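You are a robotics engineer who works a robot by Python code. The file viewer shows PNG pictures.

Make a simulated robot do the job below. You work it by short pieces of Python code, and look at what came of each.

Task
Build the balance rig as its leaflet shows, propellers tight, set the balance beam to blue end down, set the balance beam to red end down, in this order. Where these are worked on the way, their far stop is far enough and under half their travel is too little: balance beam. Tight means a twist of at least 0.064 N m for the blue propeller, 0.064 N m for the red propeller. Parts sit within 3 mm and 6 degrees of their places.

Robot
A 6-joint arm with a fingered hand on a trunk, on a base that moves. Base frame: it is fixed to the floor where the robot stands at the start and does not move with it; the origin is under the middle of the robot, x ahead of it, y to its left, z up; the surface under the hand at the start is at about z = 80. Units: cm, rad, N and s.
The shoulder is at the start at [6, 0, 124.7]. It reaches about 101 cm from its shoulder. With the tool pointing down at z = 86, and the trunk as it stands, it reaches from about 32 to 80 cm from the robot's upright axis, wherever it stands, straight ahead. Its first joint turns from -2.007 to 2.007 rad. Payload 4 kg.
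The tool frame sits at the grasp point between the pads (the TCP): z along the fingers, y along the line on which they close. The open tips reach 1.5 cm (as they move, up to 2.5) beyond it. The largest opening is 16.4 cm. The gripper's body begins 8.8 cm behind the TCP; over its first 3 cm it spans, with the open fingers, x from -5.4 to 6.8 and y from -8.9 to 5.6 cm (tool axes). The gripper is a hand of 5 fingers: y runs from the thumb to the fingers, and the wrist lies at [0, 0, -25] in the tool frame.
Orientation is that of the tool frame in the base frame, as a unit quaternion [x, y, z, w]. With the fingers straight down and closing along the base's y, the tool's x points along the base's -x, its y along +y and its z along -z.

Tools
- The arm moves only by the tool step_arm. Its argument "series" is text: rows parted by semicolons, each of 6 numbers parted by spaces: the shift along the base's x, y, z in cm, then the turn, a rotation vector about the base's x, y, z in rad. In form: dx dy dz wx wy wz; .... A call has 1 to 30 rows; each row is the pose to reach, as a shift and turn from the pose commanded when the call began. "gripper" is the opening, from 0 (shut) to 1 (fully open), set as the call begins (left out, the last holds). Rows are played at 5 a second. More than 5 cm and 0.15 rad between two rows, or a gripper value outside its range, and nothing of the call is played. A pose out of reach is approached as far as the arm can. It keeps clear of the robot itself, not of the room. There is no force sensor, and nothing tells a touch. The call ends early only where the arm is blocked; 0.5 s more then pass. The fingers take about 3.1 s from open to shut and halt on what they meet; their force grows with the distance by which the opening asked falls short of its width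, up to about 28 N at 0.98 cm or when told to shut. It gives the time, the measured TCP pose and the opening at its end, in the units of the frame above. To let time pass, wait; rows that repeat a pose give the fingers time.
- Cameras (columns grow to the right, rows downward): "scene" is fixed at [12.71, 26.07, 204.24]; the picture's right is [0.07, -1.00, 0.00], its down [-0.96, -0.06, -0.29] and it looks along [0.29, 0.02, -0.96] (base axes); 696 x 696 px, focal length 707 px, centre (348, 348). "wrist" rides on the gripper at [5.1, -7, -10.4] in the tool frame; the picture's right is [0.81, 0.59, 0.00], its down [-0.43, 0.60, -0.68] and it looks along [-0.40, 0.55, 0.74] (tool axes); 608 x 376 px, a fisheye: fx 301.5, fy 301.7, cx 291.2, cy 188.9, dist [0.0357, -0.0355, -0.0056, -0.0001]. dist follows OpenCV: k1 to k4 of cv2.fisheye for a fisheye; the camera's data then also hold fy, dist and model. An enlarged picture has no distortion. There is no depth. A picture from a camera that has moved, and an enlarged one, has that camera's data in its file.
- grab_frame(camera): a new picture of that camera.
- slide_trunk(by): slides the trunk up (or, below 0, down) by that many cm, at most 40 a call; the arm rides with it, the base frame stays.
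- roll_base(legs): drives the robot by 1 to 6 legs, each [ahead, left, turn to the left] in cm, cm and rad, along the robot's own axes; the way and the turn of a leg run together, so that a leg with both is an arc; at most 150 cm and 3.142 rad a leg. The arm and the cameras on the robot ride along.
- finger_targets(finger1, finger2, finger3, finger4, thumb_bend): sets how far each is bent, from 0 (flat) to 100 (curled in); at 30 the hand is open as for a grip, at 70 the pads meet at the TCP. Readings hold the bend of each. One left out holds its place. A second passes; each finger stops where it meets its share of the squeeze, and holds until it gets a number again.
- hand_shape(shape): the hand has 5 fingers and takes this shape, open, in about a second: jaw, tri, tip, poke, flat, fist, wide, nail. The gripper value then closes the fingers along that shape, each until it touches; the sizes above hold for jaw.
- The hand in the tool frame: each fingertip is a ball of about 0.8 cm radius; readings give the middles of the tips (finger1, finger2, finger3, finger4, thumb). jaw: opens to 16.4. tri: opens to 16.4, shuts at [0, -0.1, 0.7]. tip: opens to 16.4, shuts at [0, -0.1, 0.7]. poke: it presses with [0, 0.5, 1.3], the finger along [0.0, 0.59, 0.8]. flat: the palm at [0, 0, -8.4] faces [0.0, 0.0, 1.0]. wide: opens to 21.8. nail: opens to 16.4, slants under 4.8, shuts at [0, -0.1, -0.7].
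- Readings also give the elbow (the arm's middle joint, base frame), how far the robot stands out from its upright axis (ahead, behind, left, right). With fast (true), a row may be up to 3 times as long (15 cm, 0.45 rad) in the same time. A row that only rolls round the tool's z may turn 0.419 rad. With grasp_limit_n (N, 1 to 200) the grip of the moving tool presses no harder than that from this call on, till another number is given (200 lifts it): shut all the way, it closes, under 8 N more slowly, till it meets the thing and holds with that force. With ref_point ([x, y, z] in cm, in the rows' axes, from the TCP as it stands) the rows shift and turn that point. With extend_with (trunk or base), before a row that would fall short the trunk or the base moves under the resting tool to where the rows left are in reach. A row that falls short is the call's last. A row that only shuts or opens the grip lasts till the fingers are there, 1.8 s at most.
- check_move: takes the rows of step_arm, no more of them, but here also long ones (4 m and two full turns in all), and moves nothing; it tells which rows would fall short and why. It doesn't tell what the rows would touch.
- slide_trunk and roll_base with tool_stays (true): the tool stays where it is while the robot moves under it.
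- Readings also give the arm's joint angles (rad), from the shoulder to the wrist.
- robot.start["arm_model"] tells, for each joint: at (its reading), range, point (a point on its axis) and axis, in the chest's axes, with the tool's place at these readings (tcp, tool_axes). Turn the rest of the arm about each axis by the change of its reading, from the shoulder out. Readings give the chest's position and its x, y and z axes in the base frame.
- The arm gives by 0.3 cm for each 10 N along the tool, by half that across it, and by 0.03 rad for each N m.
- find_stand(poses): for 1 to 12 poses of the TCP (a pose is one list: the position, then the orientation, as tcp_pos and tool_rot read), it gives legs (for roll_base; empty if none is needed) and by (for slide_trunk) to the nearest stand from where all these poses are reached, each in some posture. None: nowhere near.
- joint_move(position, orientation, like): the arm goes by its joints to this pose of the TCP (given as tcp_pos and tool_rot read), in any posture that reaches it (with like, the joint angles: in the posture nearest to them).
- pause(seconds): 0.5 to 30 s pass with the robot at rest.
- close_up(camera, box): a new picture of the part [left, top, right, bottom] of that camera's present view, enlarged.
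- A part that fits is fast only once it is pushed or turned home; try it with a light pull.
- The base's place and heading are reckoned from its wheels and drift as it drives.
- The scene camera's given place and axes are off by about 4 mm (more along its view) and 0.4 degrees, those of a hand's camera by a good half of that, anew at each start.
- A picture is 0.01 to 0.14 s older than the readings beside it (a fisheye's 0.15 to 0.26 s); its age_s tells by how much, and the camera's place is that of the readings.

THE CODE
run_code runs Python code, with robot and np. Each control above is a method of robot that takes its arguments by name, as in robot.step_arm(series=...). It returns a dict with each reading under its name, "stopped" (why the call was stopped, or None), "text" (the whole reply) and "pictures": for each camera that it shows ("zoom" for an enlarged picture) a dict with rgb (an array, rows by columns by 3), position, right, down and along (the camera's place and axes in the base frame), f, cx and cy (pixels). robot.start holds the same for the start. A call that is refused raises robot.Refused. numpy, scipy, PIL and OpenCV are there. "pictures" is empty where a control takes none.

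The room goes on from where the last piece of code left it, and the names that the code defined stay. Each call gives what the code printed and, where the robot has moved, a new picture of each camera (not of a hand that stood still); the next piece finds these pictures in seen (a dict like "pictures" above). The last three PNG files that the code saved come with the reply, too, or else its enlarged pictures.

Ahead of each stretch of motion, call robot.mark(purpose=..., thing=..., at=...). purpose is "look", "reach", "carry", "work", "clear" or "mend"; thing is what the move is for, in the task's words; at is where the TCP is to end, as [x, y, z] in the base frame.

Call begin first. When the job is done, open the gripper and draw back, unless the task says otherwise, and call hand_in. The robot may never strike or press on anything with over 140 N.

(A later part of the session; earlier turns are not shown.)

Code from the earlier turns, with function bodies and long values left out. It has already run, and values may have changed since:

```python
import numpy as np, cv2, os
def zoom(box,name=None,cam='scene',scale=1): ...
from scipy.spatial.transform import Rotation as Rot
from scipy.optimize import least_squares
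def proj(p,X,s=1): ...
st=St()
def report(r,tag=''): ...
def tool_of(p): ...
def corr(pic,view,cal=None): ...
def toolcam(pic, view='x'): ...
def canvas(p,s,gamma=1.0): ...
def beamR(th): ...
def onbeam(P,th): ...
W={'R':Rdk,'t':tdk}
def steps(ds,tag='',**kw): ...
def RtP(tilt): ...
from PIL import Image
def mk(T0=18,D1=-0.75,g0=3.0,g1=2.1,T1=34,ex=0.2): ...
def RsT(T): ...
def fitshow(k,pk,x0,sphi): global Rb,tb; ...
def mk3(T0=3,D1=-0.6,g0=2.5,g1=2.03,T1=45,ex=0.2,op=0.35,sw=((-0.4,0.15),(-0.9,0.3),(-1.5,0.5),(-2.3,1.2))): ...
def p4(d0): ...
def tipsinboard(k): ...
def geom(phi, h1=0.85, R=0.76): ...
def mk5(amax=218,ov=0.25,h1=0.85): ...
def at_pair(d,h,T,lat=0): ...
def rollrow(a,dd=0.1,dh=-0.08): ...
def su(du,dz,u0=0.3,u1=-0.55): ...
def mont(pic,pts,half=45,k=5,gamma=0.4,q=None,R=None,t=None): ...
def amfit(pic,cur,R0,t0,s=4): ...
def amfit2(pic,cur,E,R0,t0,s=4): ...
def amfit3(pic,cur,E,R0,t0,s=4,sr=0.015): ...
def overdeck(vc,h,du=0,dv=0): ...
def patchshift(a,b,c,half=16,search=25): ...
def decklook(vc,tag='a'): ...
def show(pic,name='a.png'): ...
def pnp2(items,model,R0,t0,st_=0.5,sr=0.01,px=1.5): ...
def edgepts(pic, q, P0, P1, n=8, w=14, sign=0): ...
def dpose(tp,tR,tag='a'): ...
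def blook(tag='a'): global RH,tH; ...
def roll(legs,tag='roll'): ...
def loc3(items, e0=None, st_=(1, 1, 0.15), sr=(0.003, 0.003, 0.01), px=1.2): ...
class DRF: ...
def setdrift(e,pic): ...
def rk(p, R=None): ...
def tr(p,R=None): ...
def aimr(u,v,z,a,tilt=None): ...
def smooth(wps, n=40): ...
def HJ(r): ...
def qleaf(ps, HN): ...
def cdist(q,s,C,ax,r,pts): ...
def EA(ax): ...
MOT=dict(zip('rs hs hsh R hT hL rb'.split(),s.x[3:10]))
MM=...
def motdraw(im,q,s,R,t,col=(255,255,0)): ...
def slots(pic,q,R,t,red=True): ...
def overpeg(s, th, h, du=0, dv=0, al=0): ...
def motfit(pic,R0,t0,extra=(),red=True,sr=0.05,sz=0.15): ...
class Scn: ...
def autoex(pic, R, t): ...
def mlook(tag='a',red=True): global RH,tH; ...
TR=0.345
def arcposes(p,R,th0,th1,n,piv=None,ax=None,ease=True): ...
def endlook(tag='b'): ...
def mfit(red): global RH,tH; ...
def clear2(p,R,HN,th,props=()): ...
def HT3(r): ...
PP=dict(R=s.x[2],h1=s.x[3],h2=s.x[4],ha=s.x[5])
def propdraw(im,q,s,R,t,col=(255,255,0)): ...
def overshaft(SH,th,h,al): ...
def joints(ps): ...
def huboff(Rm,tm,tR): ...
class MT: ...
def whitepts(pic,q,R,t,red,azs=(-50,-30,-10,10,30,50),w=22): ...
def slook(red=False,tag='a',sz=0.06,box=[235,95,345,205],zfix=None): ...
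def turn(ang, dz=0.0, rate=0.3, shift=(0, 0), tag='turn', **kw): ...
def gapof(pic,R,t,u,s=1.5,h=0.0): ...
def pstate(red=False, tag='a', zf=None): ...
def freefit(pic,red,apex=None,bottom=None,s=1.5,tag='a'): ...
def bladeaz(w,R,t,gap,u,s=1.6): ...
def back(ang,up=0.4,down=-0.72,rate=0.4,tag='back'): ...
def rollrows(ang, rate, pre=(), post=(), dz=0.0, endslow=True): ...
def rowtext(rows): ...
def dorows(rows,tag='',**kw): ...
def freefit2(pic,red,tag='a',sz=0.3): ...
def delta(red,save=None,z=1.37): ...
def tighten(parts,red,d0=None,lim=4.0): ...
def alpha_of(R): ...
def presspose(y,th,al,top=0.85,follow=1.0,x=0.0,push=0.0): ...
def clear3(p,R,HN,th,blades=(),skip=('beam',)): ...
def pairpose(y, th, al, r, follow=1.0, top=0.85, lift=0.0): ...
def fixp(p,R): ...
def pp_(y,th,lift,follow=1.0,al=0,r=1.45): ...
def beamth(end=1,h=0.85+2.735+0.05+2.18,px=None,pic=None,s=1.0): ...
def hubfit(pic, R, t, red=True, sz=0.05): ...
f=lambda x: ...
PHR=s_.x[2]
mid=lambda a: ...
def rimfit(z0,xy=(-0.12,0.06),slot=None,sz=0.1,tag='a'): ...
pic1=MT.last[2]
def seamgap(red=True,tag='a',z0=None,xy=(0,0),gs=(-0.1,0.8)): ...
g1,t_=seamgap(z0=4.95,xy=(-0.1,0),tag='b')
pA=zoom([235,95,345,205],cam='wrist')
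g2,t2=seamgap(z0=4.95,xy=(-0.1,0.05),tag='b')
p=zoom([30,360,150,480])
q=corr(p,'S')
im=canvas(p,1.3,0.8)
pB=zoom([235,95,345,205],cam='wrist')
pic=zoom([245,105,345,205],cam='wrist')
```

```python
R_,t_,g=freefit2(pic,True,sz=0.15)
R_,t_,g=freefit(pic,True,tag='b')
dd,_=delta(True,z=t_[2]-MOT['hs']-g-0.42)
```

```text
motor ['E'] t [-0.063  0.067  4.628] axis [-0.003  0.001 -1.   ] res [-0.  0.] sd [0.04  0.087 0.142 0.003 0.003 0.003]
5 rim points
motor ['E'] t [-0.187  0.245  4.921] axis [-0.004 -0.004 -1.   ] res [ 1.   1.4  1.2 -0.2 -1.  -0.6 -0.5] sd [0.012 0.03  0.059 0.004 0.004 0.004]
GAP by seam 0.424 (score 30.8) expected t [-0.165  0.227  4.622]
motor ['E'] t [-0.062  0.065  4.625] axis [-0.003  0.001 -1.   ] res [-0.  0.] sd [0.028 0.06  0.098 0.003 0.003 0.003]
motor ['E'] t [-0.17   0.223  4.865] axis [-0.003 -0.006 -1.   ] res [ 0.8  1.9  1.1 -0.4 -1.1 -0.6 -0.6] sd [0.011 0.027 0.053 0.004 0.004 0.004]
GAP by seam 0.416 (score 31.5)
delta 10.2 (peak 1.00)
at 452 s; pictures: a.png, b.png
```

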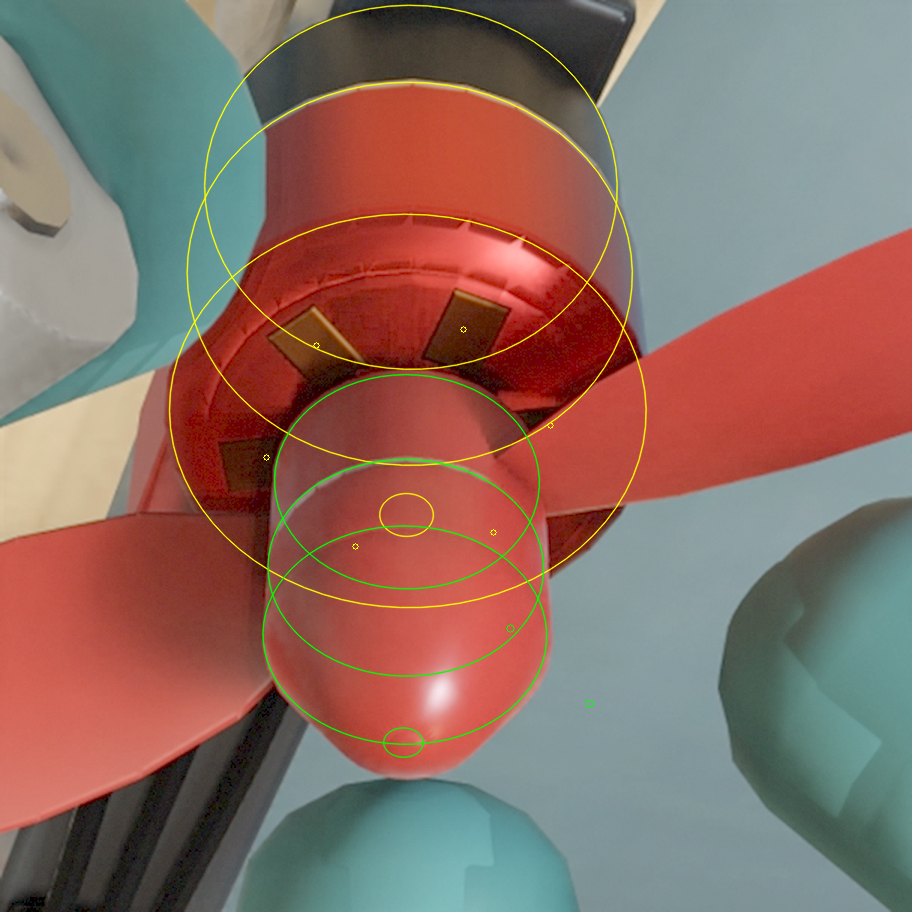

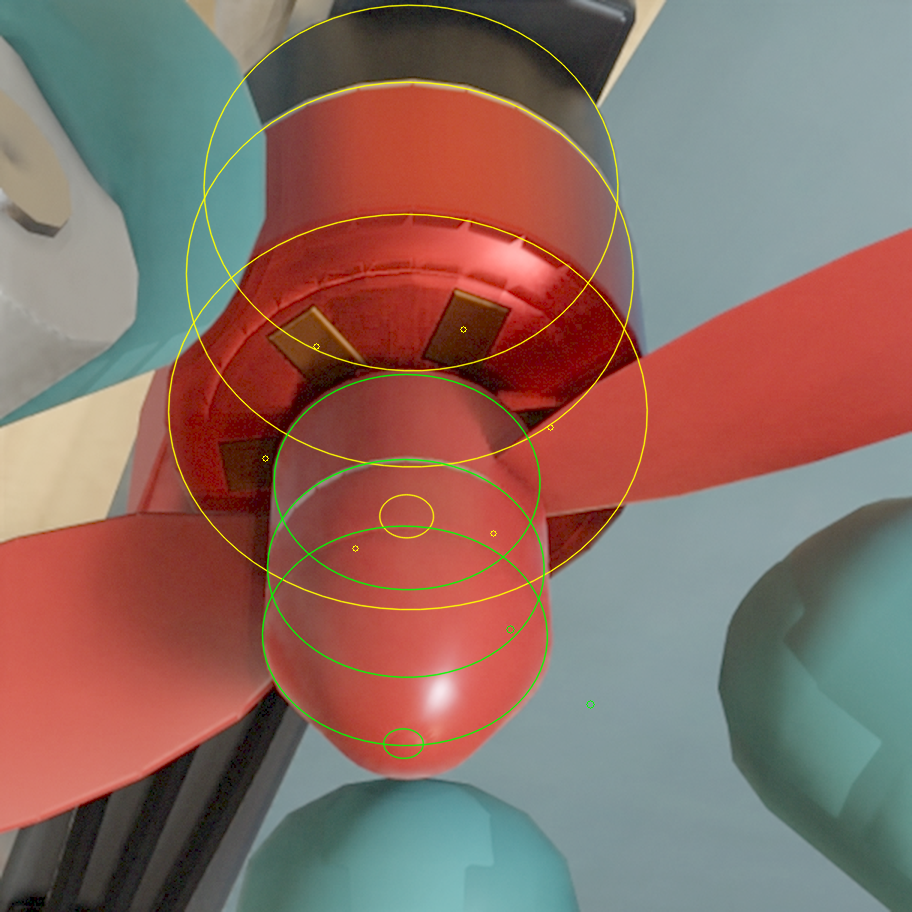

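```python
pic15=MT.last[2]
def crop(p,c,h=70,s=4.5,gam=0.5):
    a=canvas(p,1.0,gam)[c[1]-h:c[1]+h,c[0]-h:c[0]+h]; return cv2.resize(a,None,fx=s,fy=s,interpolation=cv2.INTER_CUBIC)
Image.fromarray(np.vstack([np.hstack([crop(pic1,(345,275),s=4),crop(pic15,(345,275),s=4)]),np.hstack([crop(pA,(345,275),s=4),crop(pB,(345,275),s=4)])])).save('a.png')
pF=zoom([235,95,345,205],cam='wrist'); Image.fromarray(crop(pF,(345,275),s=4)).save('b.png')
```

```text
at 452 s; pictures: a.png, b.png
```

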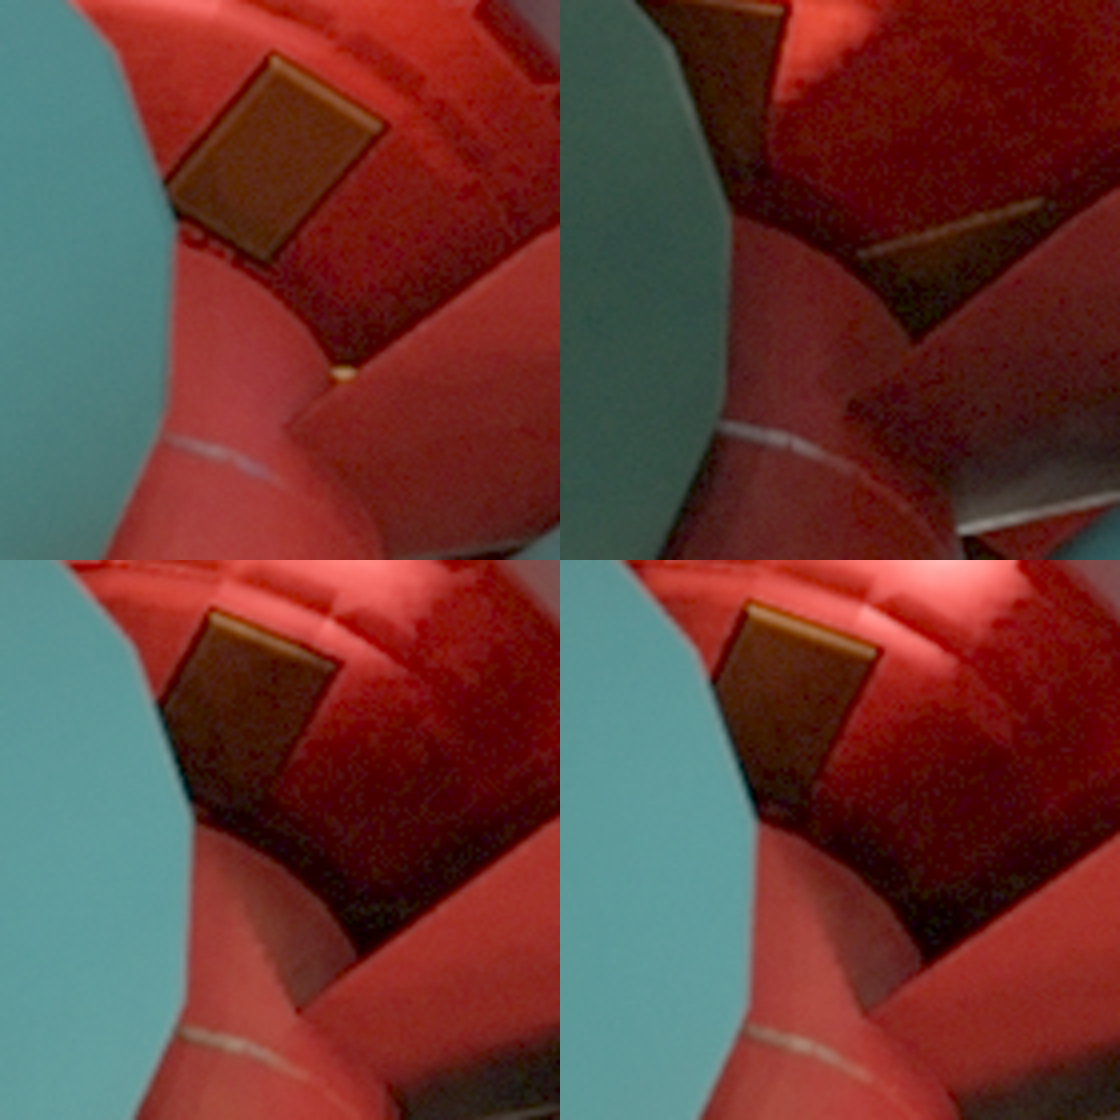

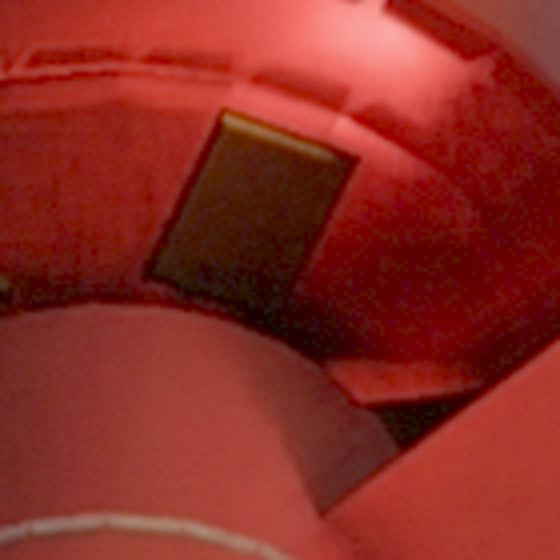

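```python
D={'first':(pic1,[(273,53),(388,126)],[(240,274),(290,315),(330,372)],[(165,437),(220,455),(280,483)]),
   '1.5':(pic15,[None,(225,8)],[(175,212),(240,235),(300,275),(350,335)],[(160,425),(230,442),(290,470)]),
   'pushed':(pA,[(211,48),(341,103)],[(198,260),(260,290),(320,340),(355,395)],[(182,470),(245,487),(305,518)]),
   'eased':(pB,[(188,40),(320,90)],[(200,262),(270,293),(330,348),(360,400)],[(185,467),(255,488),(310,518)]),
   'free':(pF,[(225,110),(358,158)],[(200,312),(290,345),(370,410),(398,452)],[(200,528),(280,556)])}
cv=lambda u:np.array([275+(u[0]+0.5)/4-0.5,205+(u[1]+0.5)/4-0.5])
for k,(p,cs,be,se) in D.items():
    q=toolcam(p); tp,tR=tool_of(p); R0=tR.inv()*MT.R; ax=R0.apply([0,0,1.]); t0=np.array([-0.15,0.05,4.95])
    ref=cv(cs[1]); kk=min('ABCDEF',key=lambda n:np.linalg.norm(proj(q,R0.apply(MM[n]*[1.25,1.25,1])+t0)-ref+[12,5]))
    er=np.r_[MM[kk][:2],0]/np.linalg.norm(MM[kk][:2]); et=np.cross([0,0,1.],er); C=[MM[kk]+0.23*er+0.17*s*et for s in(1,-1)]
    if proj(q,R0.apply(C[0])+t0)[0]>proj(q,R0.apply(C[1])+t0)[0]: C=C[::-1]
    s_=least_squares(lambda x:np.concatenate([proj(q,R0.apply(c)+np.r_[x,4.95])-cv(u) for c,u in zip(C,cs) if u is not None]),[0,0]); t=np.r_[s_.x,4.95]
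    gb=least_squares(lambda g:cdist(q,1.0,t+ax*(MOT['hs']+g[0]),ax,PP['R'],[cv(u) for u in be]),[0.4],jac='3-point'); gs=least_squares(lambda g:cdist(q,1.0,t+ax*(MOT['hs']+g[0]+PP['h1']),ax,PP['R'],[cv(u) for u in se]),[0.4],jac='3-point')
    print(k,kk,t.round(3),'res',s_.fun.round(1),'gap bottom %.3f'%gb.x[0],gb.fun.round(1),'seam %.3f'%gs.x[0])
```

```text
first A [-0.159  0.009  4.95 ] res [-0.4 -0.1  0.4  0.1] gap bottom 0.439 [ 1.6  0.  -2.6] seam 0.368
1.5 B [-0.103 -0.036  4.95 ] res [0. 0.] gap bottom 0.375 [ 0.   0.4  0.1 -0.9] seam 0.414
pushed F [-0.139  0.115  4.95 ] res [-0.8  0.9  0.8 -0.9] gap bottom 0.414 [ 3.3  1.3 -1.7 -5.3] seam 0.404
eased F [-0.158  0.053  4.95 ] res [-0.6  0.2  0.6 -0.2] gap bottom 0.393 [ 0.9  1.  -0.6 -2.6] seam 0.388
free F [-0.19   0.264  4.95 ] res [-0.3  0.1  0.3 -0.1] gap bottom 0.360 [ 0.7  0.4 -0.6 -1.4] seam 0.403
at 452 s; pictures: none, as the robot has not moved
```

```python
r=steps([[-0.06,0.08,0.0]]*2,'grip',gripper=0.0); print(r['fingertips']); d0,_=delta(True)
rows=rollrows(-5.82,0.37,pre=(-0.22,),dz=-0.075)
print(robot.check_move(series=rowtext(rows))['text'][:60])
r=dorows(rows+[rows[-1]],'turn ccw'); print(r['fingertips']); d1,_=delta(True,'b.png')
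g4,t4=seamgap(z0=4.9,xy=(-0.1,0.05),tag='a')
```

```text
grip t 454.0 stopped None uvz [50.899 19.706 91.99 ] err(uvz) [-0.016  0.13   0.014] rot err [ 0.004 -0.001  0.008] open 1.11
[[9.85, -3.17, -0.03], [0.78, 0.94, 0.74], [-0.76, 1.07, 0.66], [-9.91, -3.2, -0.07], [0.03, -1.17, 0.65]]
delta 10.3 (peak 1.00)
every row is in reach
fingertips at the last pose, as now be
turn ccw t 458.5 stopped None uvz [50.805 19.293 92.12 ] err(uvz) [-0.11  -0.382  0.421] rot err [-0.007 -0.007  0.012] open 0.73
joint -2.913 err in beam axes [-0.11  -0.217  0.526]
[[8.85, -2.94, 0.54], [0.74, -0.17, 0.35], [-1.1, 1.06, 0.83], [-8.88, -2.94, 0.47], [-0.09, -0.74, 0.48]]
delta -0.6 (peak 0.27)
motor [] t [-0.31   0.355  4.896] axis [ 0.    -0.007 -1.   ] res [ 0.1 -0.1  0.3  0.1 -0.4 -0.4  0.   0.5 -0.1  0. ] sd [0.019 0.018 0.048 0.002 0.002 0.002]
rim pts 10 GAP 0.636 score 0.3
at 459 s; pictures: scene, wrist, b.png, a.png
```

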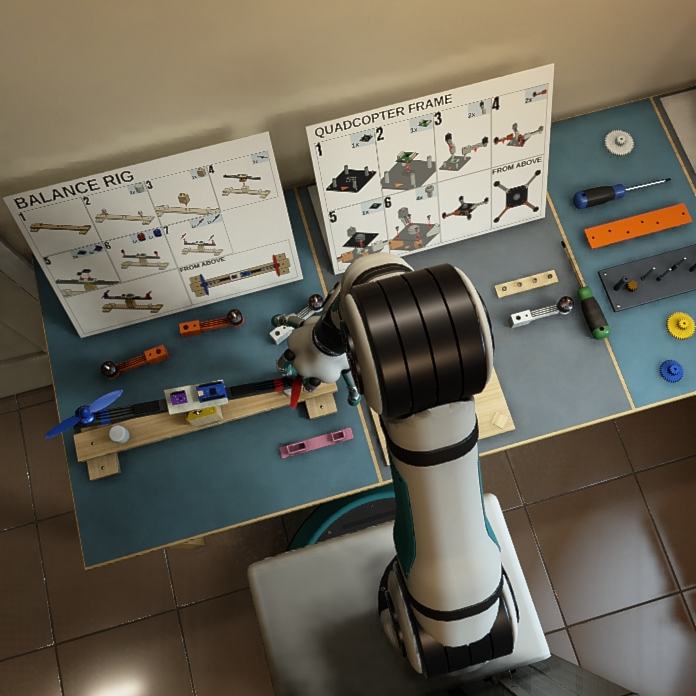

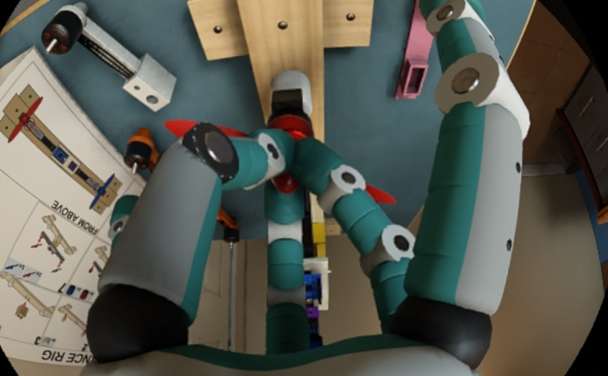

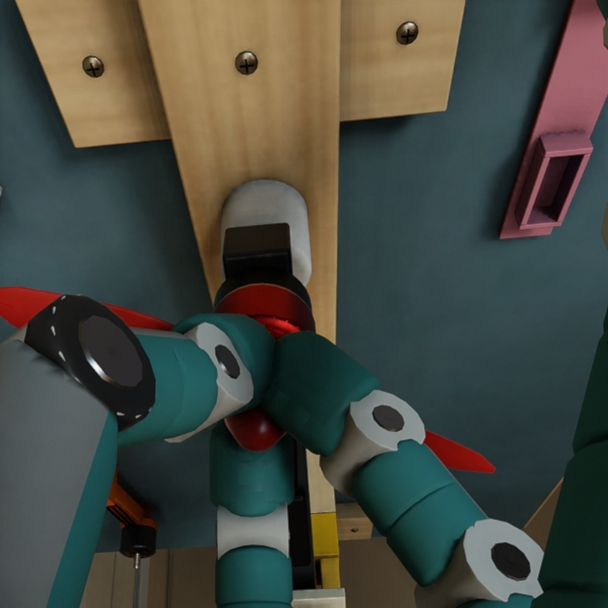

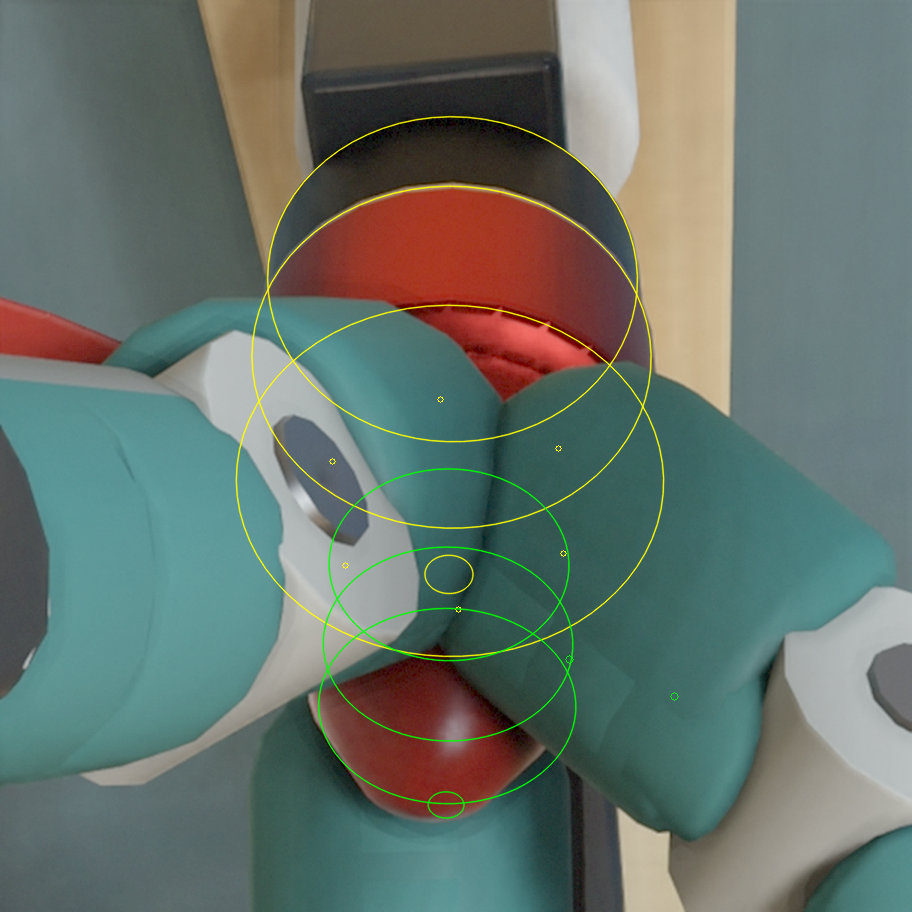

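```python
w=zoom([140,30,440,290],cam='wrist'); Image.fromarray(canvas(w,1.6,0.55)).save('a.png')
w2=zoom([180,40,430,230],cam='wrist'); tp,tR=tool_of(w2); bladeaz(w2,tR.inv()*MT.R,t4,0.42,(495,468),1.0)
p=zoom([265,355,335,425],'b.png',scale=1.3)
x=W['R'].inv().apply(st.R.apply([1.,0,0])); print(np.degrees(np.arctan2(x[1],x[0])), st.last['bend'])
```

```text
tip r 6.6398079690611835 delta deg 58.80551318942815 on motor 110.82498693423682
-150.30417813889588 [27.0, 73.0, 66.0, 27.0, 68.0]
at 459 s; pictures: a.png, b.png
```

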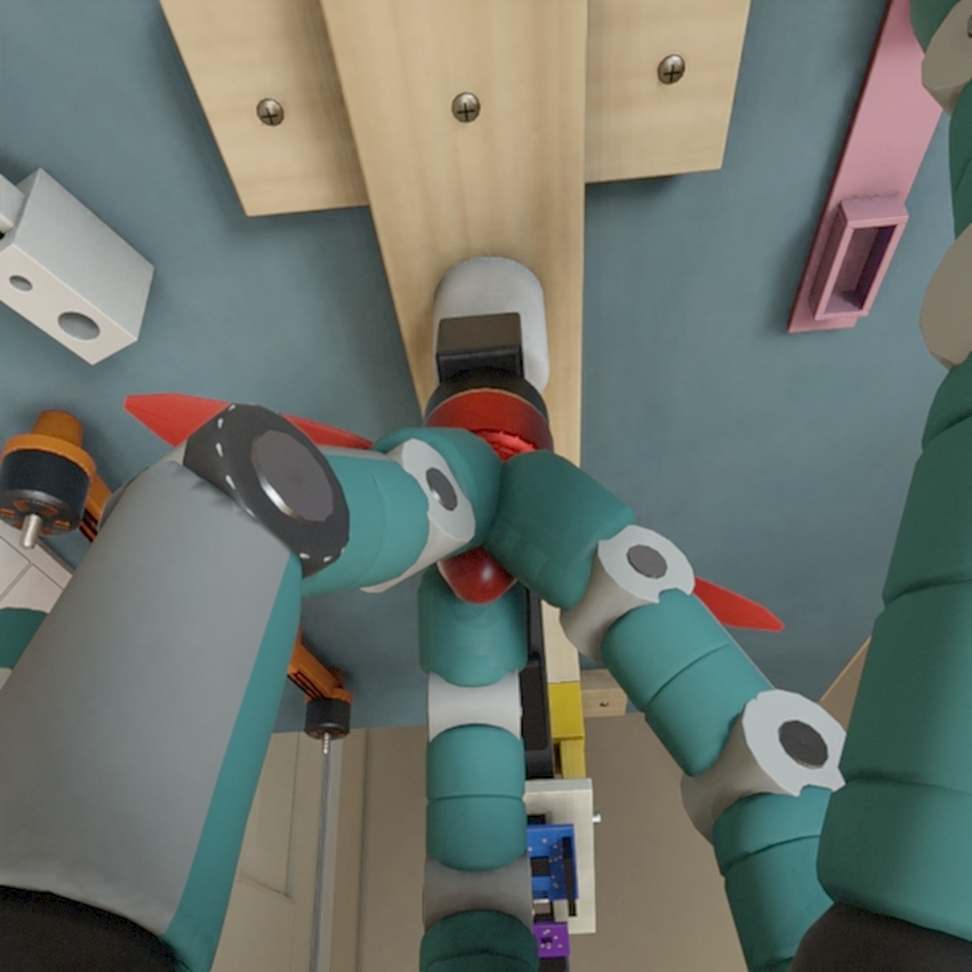

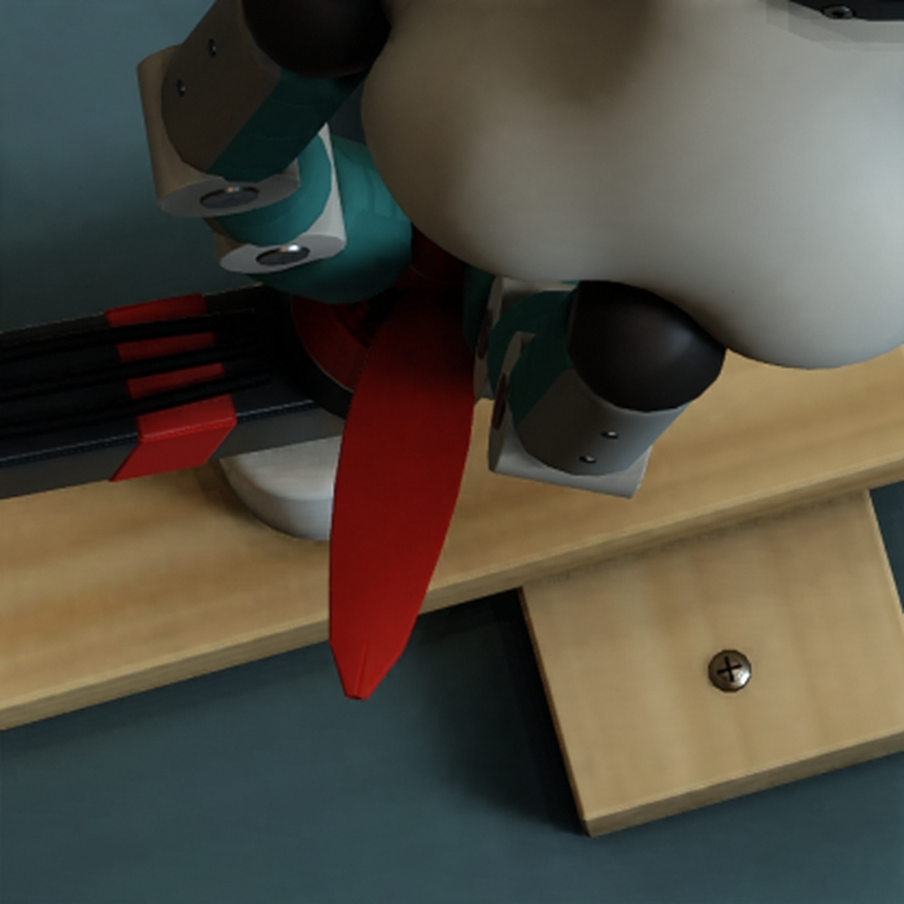

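```python
robot.mark(purpose='mend',thing='red propeller',at=[float(x) for x in st.p+W['R'].apply([0,0,1.6])])
r=dorows([(z,0) for z in(0.3,0.5,0.8,1.2,1.5,1.6,1.6)],'open',gripper=0.24); print(r['fingertips'])
pic=zoom([245,95,345,195],cam='wrist'); Image.fromarray(canvas(pic,1.5,0.5)).save('b.png')
g5,t5=seamgap(z0=6.1,xy=(-0.1,0.05),tag='a')
```

```text
open t 460.4 stopped None uvz [50.834 19.346 93.46 ] err(uvz) [-0.081  0.212  0.256] rot err [-0.003 -0.004  0.006] open 3.81
joint -2.861 err in beam axes [-0.081  0.286  0.169]
[[11.14, -3.7, -1.13], [1.57, 2.32, 0.69], [-1.59, 2.18, 0.76], [-11.1, -3.66, -0.89], [-0.04, -2.77, 0.73]]
motor [] t [-0.182  0.381  6.073] axis [ 0.002 -0.004 -1.   ] res [ 1.7  0.9 -0.6 -1.1 -0.4 -1.2 -0.9  0.2  2.3] sd [0.018 0.017 0.049 0.002 0.002 0.002]
rim pts 9 GAP 0.628 score 34.5
at 460 s; pictures: scene, wrist, b.png, a.png
```

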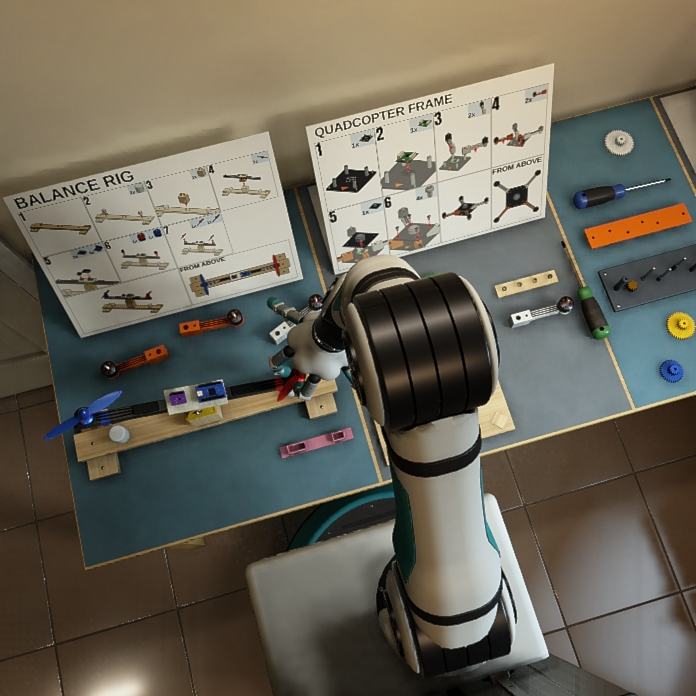

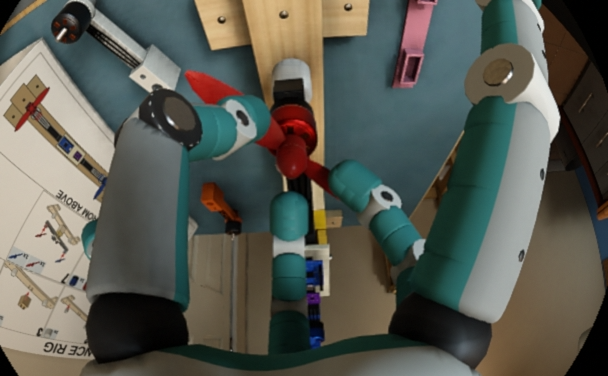

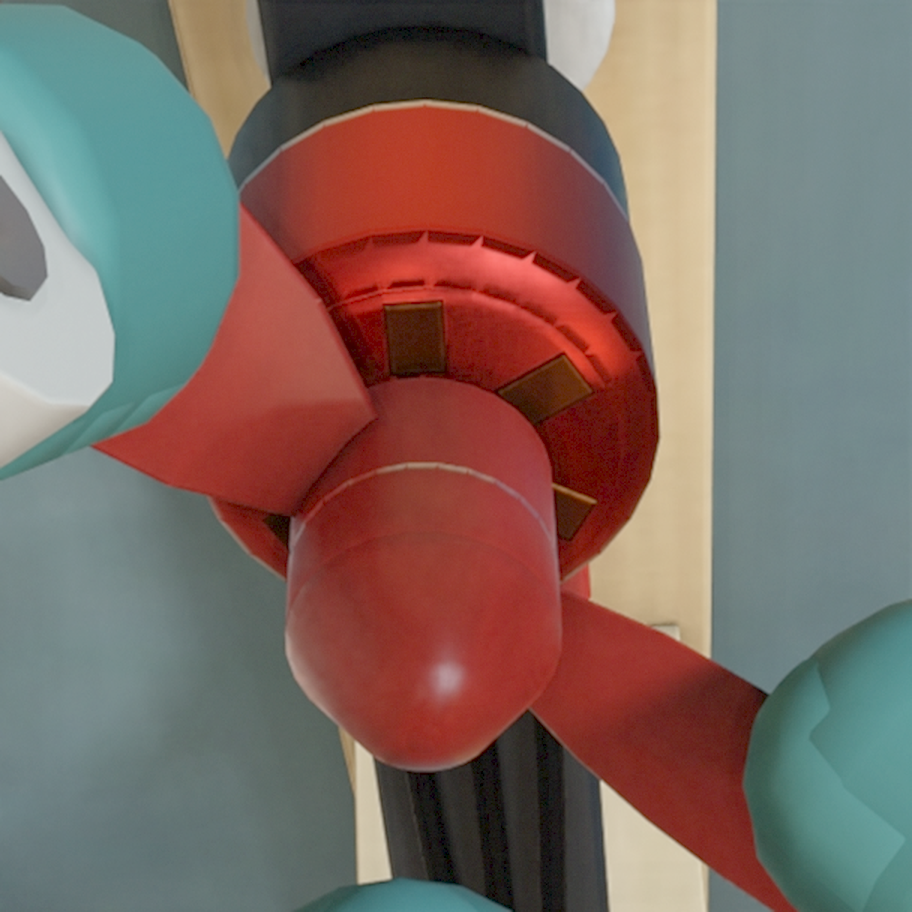

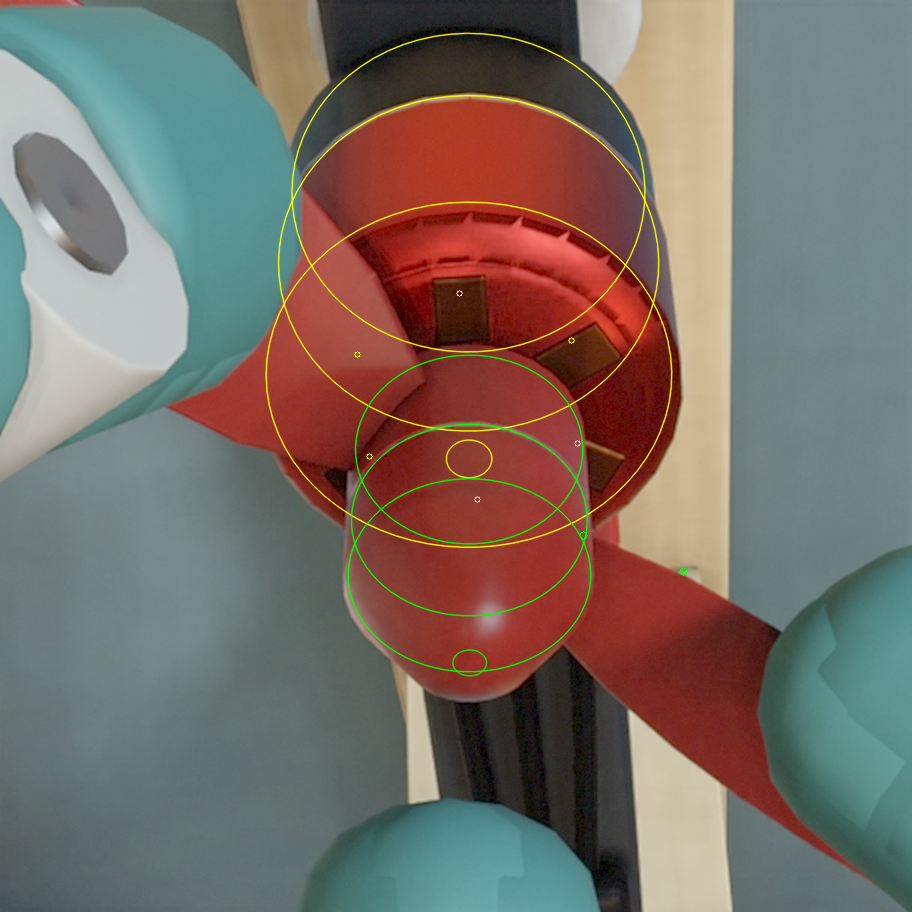

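```python
def beamangle():
    # from the slots and spinner of the blue end, against the picture of the blue propeller's tips
    p=zoom([30,360,150,480]); q=corr(p,'S'); g=cv2.GaussianBlur(p['rgb'].astype(np.float32),(0,0),0.8); m=((g[...,2]-g[...,1])/(g[...,2]+g[...,1]+10)>0.12).astype(np.uint8)
    n,lab,stt,_=cv2.connectedComponentsWithStats(m); k=1+np.argmax(stt[1:,4]); ys,xs=np.nonzero(lab==k); d=np.array([0.86,-0.51]); s=xs*d[0]+ys*d[1]
    T=[np.array([xs[s>s.max()-1.5].mean(),ys[s>s.max()-1.5].mean()]),np.array([xs[s<s.min()+1.5].mean(),ys[s<s.min()+1.5].mean()])]
    def f(x):
        e=np.array([np.cos(x[1]),np.sin(x[1]),0])*x[2]; c=np.array([x[3],16.816,0.85+2.735+0.05+0.42])
        return np.r_[proj(q,onbeam(c-e,x[0]))-T[0],proj(q,onbeam(c+e,x[0]))-T[1],x[3]/0.01]
    r=least_squares(f,[0.3,np.radians(114),6.3,0]); print('beam angle %.3f blue blade az %.1f r %.2f'%(r.x[0],np.degrees(r.x[1]),r.x[2]),r.fun.round(1)); return r.x[0]
thn=beamangle()
def fitfree(pic,red,th,z0,xy=(-0.1,0.1),tag='a'):
    q=toolcam(pic); tp,tR=tool_of(pic); R0=tR.inv()*DRF.R.inv()*beamR(th)*Rot.from_rotvec([0,0,PHR]); out=[]
    for z in np.arange(z0-1.0,z0+1.01,0.25):
        for b in np.arange(-0.8,0.81,0.2):
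            t0=np.r_[np.array(xy)+[-0.59*b,0.81*b],z]; ex=whitepts(pic,q,R0,t0,red,azs=(-30,-15,0,15,30,45),w=7)
            if len(ex)>=4: out.append((len(ex)+2*len(slots(pic,q,R0,t0,red)),-abs(z-z0),t0))
    t0=max(out,key=lambda o:o[:2])[2]; R,t=R0,t0
    for it in range(2):
        ex=whitepts(pic,q,R,t,red,azs=(-45,-35,-25,-15,-5,5,15,25,35,45,55),w=9); R,t=motfit(pic,R0,t,ex,red,sr=0.006,sz=0.5)
    ax=R.apply([0,0,1.]); toc=q['position']-t; er=toc-ax*(toc@ax); er/=np.linalg.norm(er); g=cv2.GaussianBlur(pic['rgb'].astype(np.float32),(0,0),0.9)[...,1 if red else 0]; G=np.arange(-0.1,0.8,0.004); sc_=[]
    for gg in G:
        P=np.array([t+ax*(MOT['hs']+gg+PP['h1'])+Rot.from_rotvec(ax*a).apply(er)*PP['R'] for a in np.radians(np.arange(-35,36,2))]); uv=proj(q,P).astype(np.float32)
        f=lambda dy:cv2.remap(g,uv[None,:,0],uv[None,:,1]+dy,cv2.INTER_CUBIC)[0]; sc_.append(np.mean(f(0)-0.5*(f(-3.5)+f(3.5))))
    gap=G[int(np.argmax(sc_))]; print('GAP %.3f score %.1f'%(gap,max(sc_)))
    im=canvas(pic,1.5,0.5); motdraw(im,q,1.5,R,t); propdraw(im,q,1.5,R,t+ax*(MOT['hs']+gap),(0,255,0)); Image.fromarray(im).save(tag+'.png'); return R,t,gap
R_,t_,g=fitfree(pic,True,thn,5.5)
R2,t2,g2=fitfree(pF,True,TR,4.9,tag='b')
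```

```text
beam angle 0.307 blue blade az 113.3 r 6.38 [0.7 0.5 0.7 0.4 0.4]
motor ['A', 'F'] t [0.014 0.09  5.452] axis [-0.002  0.024 -1.   ] res [-3.7  0.3  2.2  1.6 -0.4 -1.1 -0.7  0.1 -0.7 -0.7 -0.   1.2  0.7] sd [0.025 0.024 0.063 0.005 0.005 0.005]
motor ['A', 'F'] t [0.014 0.092 5.451] axis [-0.002  0.023 -1.   ] res [-3.7  0.3  2.2  1.5 -0.2 -0.8 -0.7  0.2 -0.7 -0.9 -0.4  0.7  0.5  0.4] sd [0.024 0.024 0.063 0.005 0.005 0.005]
GAP 0.368 score 14.8
motor ['E'] t [-0.218  0.279  5.012] axis [-0.005 -0.003 -1.   ] res [ 0.6  0.5  0.8  0.1  0.1  0.1 -0.7 -0.9 -0.4  0.4  0.1] sd [0.016 0.04  0.081 0.005 0.005 0.006]
motor ['E'] t [-0.218  0.282  5.017] axis [-0.005 -0.003 -1.   ] res [ 0.6  0.5  0.8  0.2  0.3  0.  -0.7 -0.8 -0.2  0.2  0.1] sd [0.016 0.04  0.081 0.005 0.005 0.006]
GAP 0.436 score 27.4
at 460 s; pictures: a.png, b.png
```

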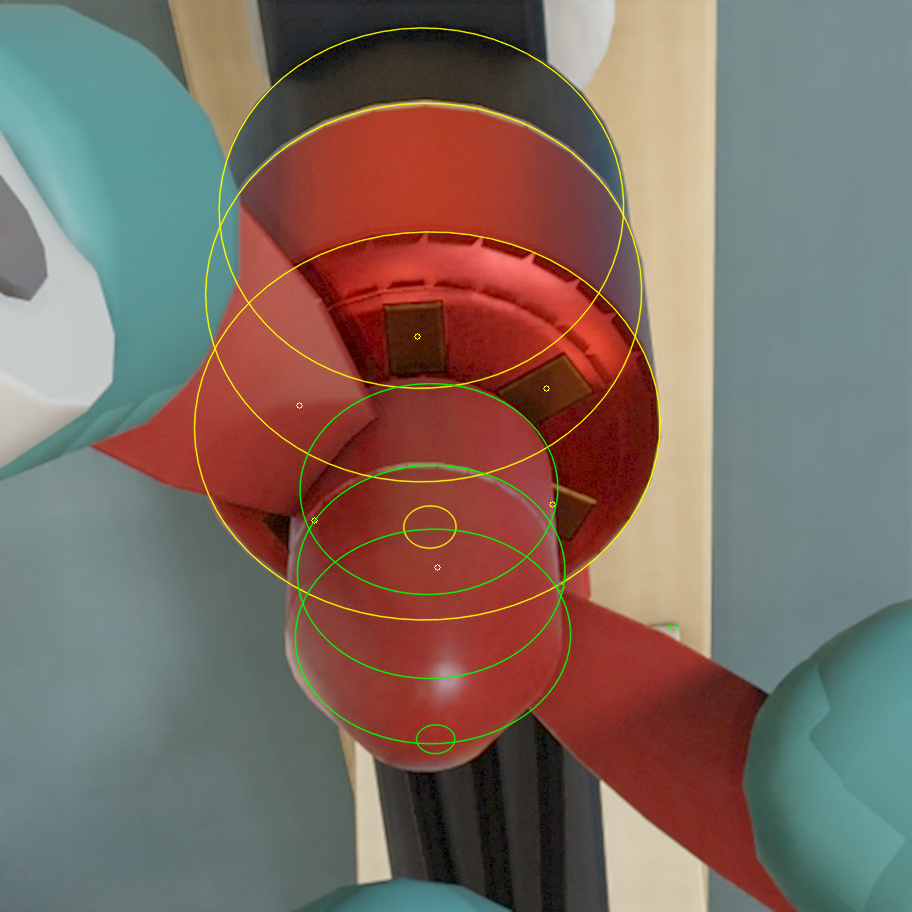

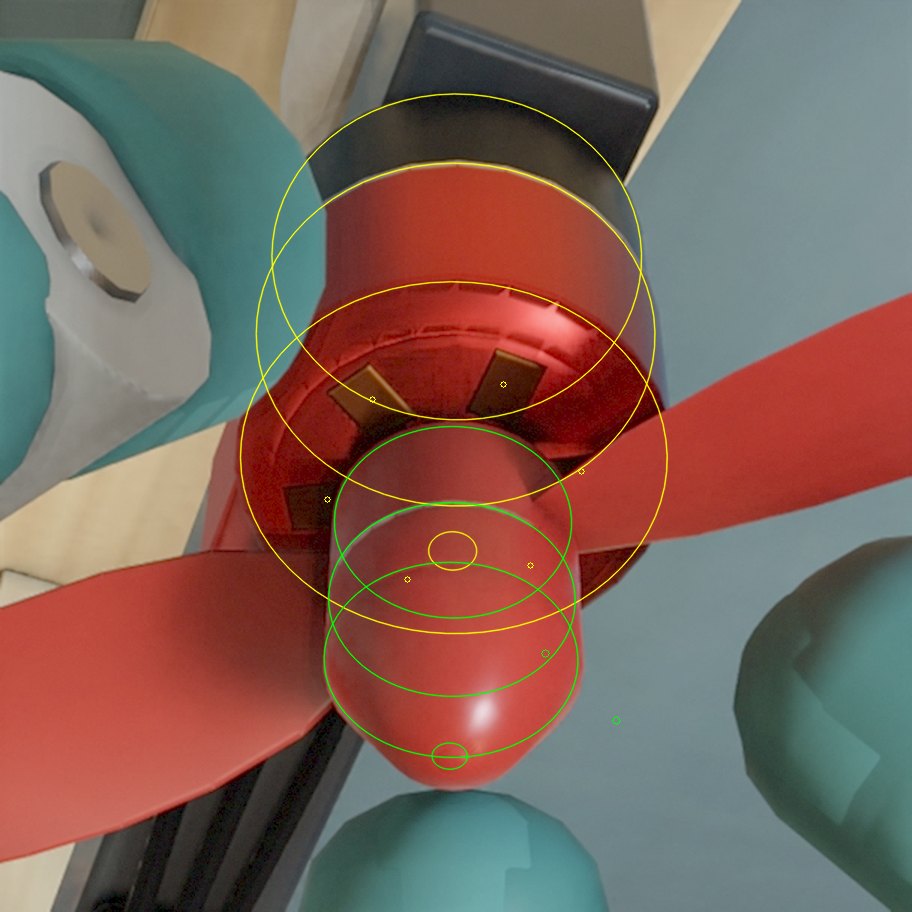

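```python
def localgap(p,s,R0,z,cs,be,se,kk=None):
    q=toolcam(p); ax=R0.apply([0,0,1.]); t0=np.array([-0.1,0.15,z]); cs=[np.array(c,float) for c in cs]
    def corners(k):
        er=np.r_[MM[k][:2],0]/np.linalg.norm(MM[k][:2]); et=np.cross([0,0,1.],er); return [MM[k]+a*er+b*et for a in(0.23,-0.21) for b in(0.17,-0.17)]
    best=None
    for k in 'ABCDEF':
        C=corners(k); U=np.array([proj(q,R0.apply(c)+t0,s) for c in C]); U=U-U.mean(0)+np.mean([proj(q,R0.apply(MM[k])+t0,s)],0)
        d=np.linalg.norm(U.mean(0)-np.mean(cs,0))
        if best is None or d<best[0]: best=(d,k,C)
    C=best[2]; o=lambda a,b:(a,b) if proj(q,R0.apply(a)+t0)[0]<proj(q,R0.apply(b)+t0)[0] else (b,a); C=list(o(*C[:2]))+list(o(*C[2:]))
    s_=least_squares(lambda x:np.concatenate([proj(q,R0.apply(c)+np.r_[x,z],s)-u for c,u in zip(C,cs)]),[0,0]); t=np.r_[s_.x,z]
    gb=least_squares(lambda g:cdist(q,s,t+ax*(MOT['hs']+g[0]),ax,PP['R'],[np.array(u,float) for u in be]),[0.4],jac='3-point'); gs=least_squares(lambda g:cdist(q,s,t+ax*(MOT['hs']+g[0]+PP['h1']),ax,PP['R'],[np.array(u,float) for u in se]),[0.4],jac='3-point')
    print(best[1],t.round(3),'res',s_.fun.round(1),'gap bottom %.3f'%gb.x[0],gb.fun.round(1),'seam %.3f'%gs.x[0],gs.fun.round(1))
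tp,tR=tool_of(pic); Rn=tR.inv()*DRF.R.inv()*beamR(thn)*Rot.from_rotvec([0,0,PHR]); print(Rn.apply([0,0,1.]))
localgap(pic,1.5,Rn,5.45,[(384,303),(443,301),(391,375),(447,373)],[(375,386),(420,377),(470,385),(520,412)],[(340,487),(420,465),(500,485)])
tp,tR=tool_of(pF); Rf=tR.inv()*MT.R
localgap(pF,1.5,Rf,4.95,[(497,349),(546,367),(468,410)],[(420,425),(450,420),(490,426),(520,438)],[(400,512),(450,503),(500,511)])
Image.fromarray(canvas(zoom([275,115,315,155],cam='wrist'),1.5,0.5)).save('a.png')
```

```text
[-0.018  0.029 -0.999]
F [0.042 0.089 5.45 ] res [-0.5  4.3  0.3  2.4 -1.2 -2.6  1.4 -4.3] gap bottom 0.269 [ 1.1  1.2 -1.1 -1.5] seam 0.307 [ 3.6  0.1 -3.4]
F [-0.202  0.277  4.95 ] res [-1.2  1.9  0.5  1.6  0.7 -3.6] gap bottom 0.328 [ 0.8  1.3 -0.8 -1.5] seam 0.385 [ 1.4  0.1 -1.5]
at 460 s; pictures: a.png
```

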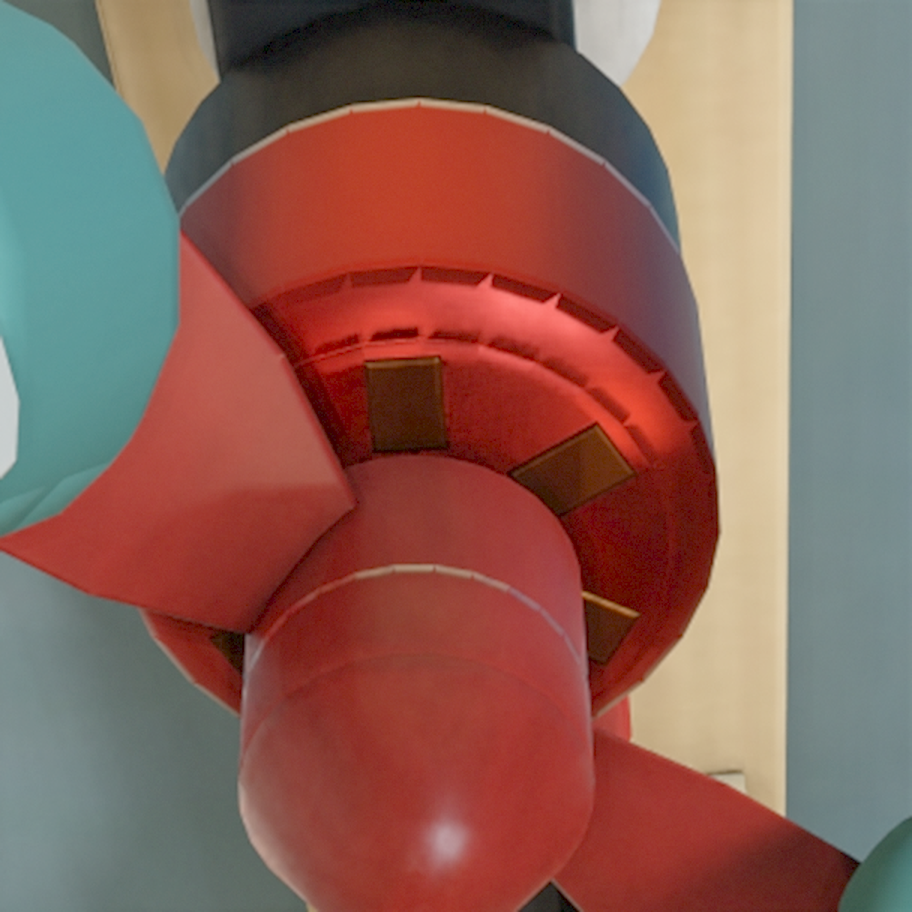

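```python
w=zoom([160,40,430,250],cam='wrist'); q=toolcam(w); g_=cv2.GaussianBlur(w['rgb'].astype(np.float32),(0,0),1.0)
def delta2(red,hub,z,ax=np.array([0,0,-1.]),save=None):
    # blade direction about the hub, all round
    w=zoom([150,20,450,260],save,cam='wrist'); q=toolcam(w); g=cv2.GaussianBlur(w['rgb'].astype(np.float32),(0,0),1.0)
    f=np.clip((g[...,0]-g[...,1]*1.35)/(g[...,0]+g[...,1]+10)-0.05,0,0.05)/0.05*(g[...,2]>0.75*g[...,1])
    ds=np.radians(np.arange(-90,90,0.25)); rs=np.r_[np.arange(4.0,6.1,0.05),-np.arange(4.0,6.1,0.05)]; X=np.outer(np.cos(ds),rs); Y=np.outer(np.sin(ds),rs)
    P=np.stack([X+hub[0],Y+hub[1],z-(X*ax[0]+Y*ax[1])/ax[2]],-1); uv=proj(q,P.reshape(-1,3)).reshape(len(ds),len(rs),2).astype(np.float32)
    s=cv2.remap(f,uv[...,0],uv[...,1],cv2.INTER_LINEAR).mean(1); s3=np.r_[s,s,s]; d3=np.r_[ds-np.pi,ds,ds+np.pi]; i=np.convolve(s3,np.ones(31)/31,'same')[len(s):2*len(s)].argmax()+len(s); m=np.abs(d3-d3[i])<np.radians(10)
    d=np.degrees((s3[m]*d3[m]).sum()/s3[m].sum()); print('delta %.1f (peak %.2f)'%(d,s3[i])); return d
dn=delta2(True,(-0.03,0.18),5.45-2.735-0.3-0.42,Rn.apply([0,0,1.]))
x=W['R'].inv().apply(st.R.apply([1.,0,0])); xa=np.degrees(np.arctan2(x[1],x[0])); print('blade az',(xa-dn)%180)
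Rr_=np.radians(dn+180+4); print(Rr_)
```

```text
delta 86.2 (peak 0.28)
blade az 123.45049685668297
4.716670709449309
at 460 s; pictures: 1155_zoom.png, 1156_zoom.png
```

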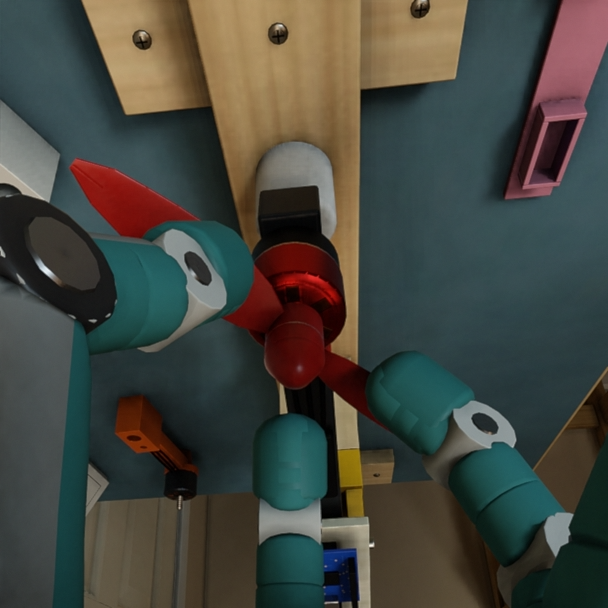

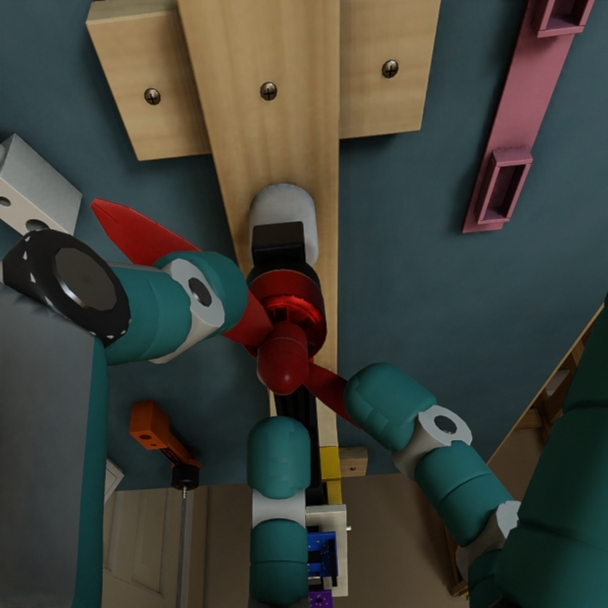

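```python
def rowtext3(rows):
    ax=st.R.apply([0,0,1.]); return '; '.join(' '.join('%.4f'%v for v in np.r_[W['R'].apply(d),ax*a]) for d,a in rows)
def do3(rows,tag='',**kw):
    r=robot.step_arm(series=rowtext3(rows),**kw); d,a=rows[-1]
    st.p=st.p+W['R'].apply(d); st.R=st.R*Rot.from_rotvec([0,0,a]); report(r,tag); print('joint',r['joint angles'][-1],'err in beam axes',W['R'].inv().apply(np.array(r['tcp_pos'])-st.p),r['fingertips'][1:3],r['fingertips'][4])
    if r['stopped']: print(r['text'])
    return r
robot.mark(purpose='work',thing='red propeller',at=[float(x) for x in st.p+W['R'].apply([-0.12,0.05,-0.73])])
rr=rollrows(4.72,0.39,pre=(0.3,0.55),post=(0.1,-0.4,-0.68,-0.73))
rows=[(np.array([-0.12*min(1,(i+1)/2),0.05*min(1,(i+1)/2),z]),a) for i,(z,a) in enumerate(rr)]
r=do3(rows,'back',gripper=0.2)
pic=zoom([245,105,345,205],cam='wrist'); R_,t_,g=fitfree(pic,True,thn,4.7)
ax=R_.apply([0,0,1.]); hb=t_+ax*(MOT['hs']+g-0.05); print('hub bottom',hb,'grip level',hb+ax*1.0)
dn=delta2(True,hb[:2],hb[2]-0.42,ax,'b.png')
```

```text
back t 465.0 stopped None uvz [50.797 19.689 92.59 ] err(uvz) [0.002 0.261 0.056] rot err [ 0.004 -0.002  0.009] open 3.13
joint 1.826 err in beam axes [ 0.003  0.264 -0.036] [[1.47, 1.87, 0.68], [-1.5, 2.02, 0.72]] [0.03, -2.37, 0.7]
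motor [] t [ 0.079 -0.007  4.696] axis [-0.034 -0.017 -0.999] res [-0.1 -0.1  0.7  0.  -0.5 -0.4  0.3  0.3 -0.2] sd [0.065 0.079 0.198 0.006 0.006 0.006]
motor [] t [ 0.082 -0.004  4.695] axis [-0.034 -0.017 -0.999] res [-0.3  0.7 -0.  -0.6 -0.3  0.5  0.3 -0.1 -0.1] sd [0.067 0.079 0.199 0.006 0.006 0.006]
GAP 0.332 score 16.2
hub bottom [-0.02  -0.056  1.681] grip level [-0.054 -0.073  0.681]
delta 47.4 (peak 0.47)
at 465 s; pictures: scene, wrist, a.png, b.png
```

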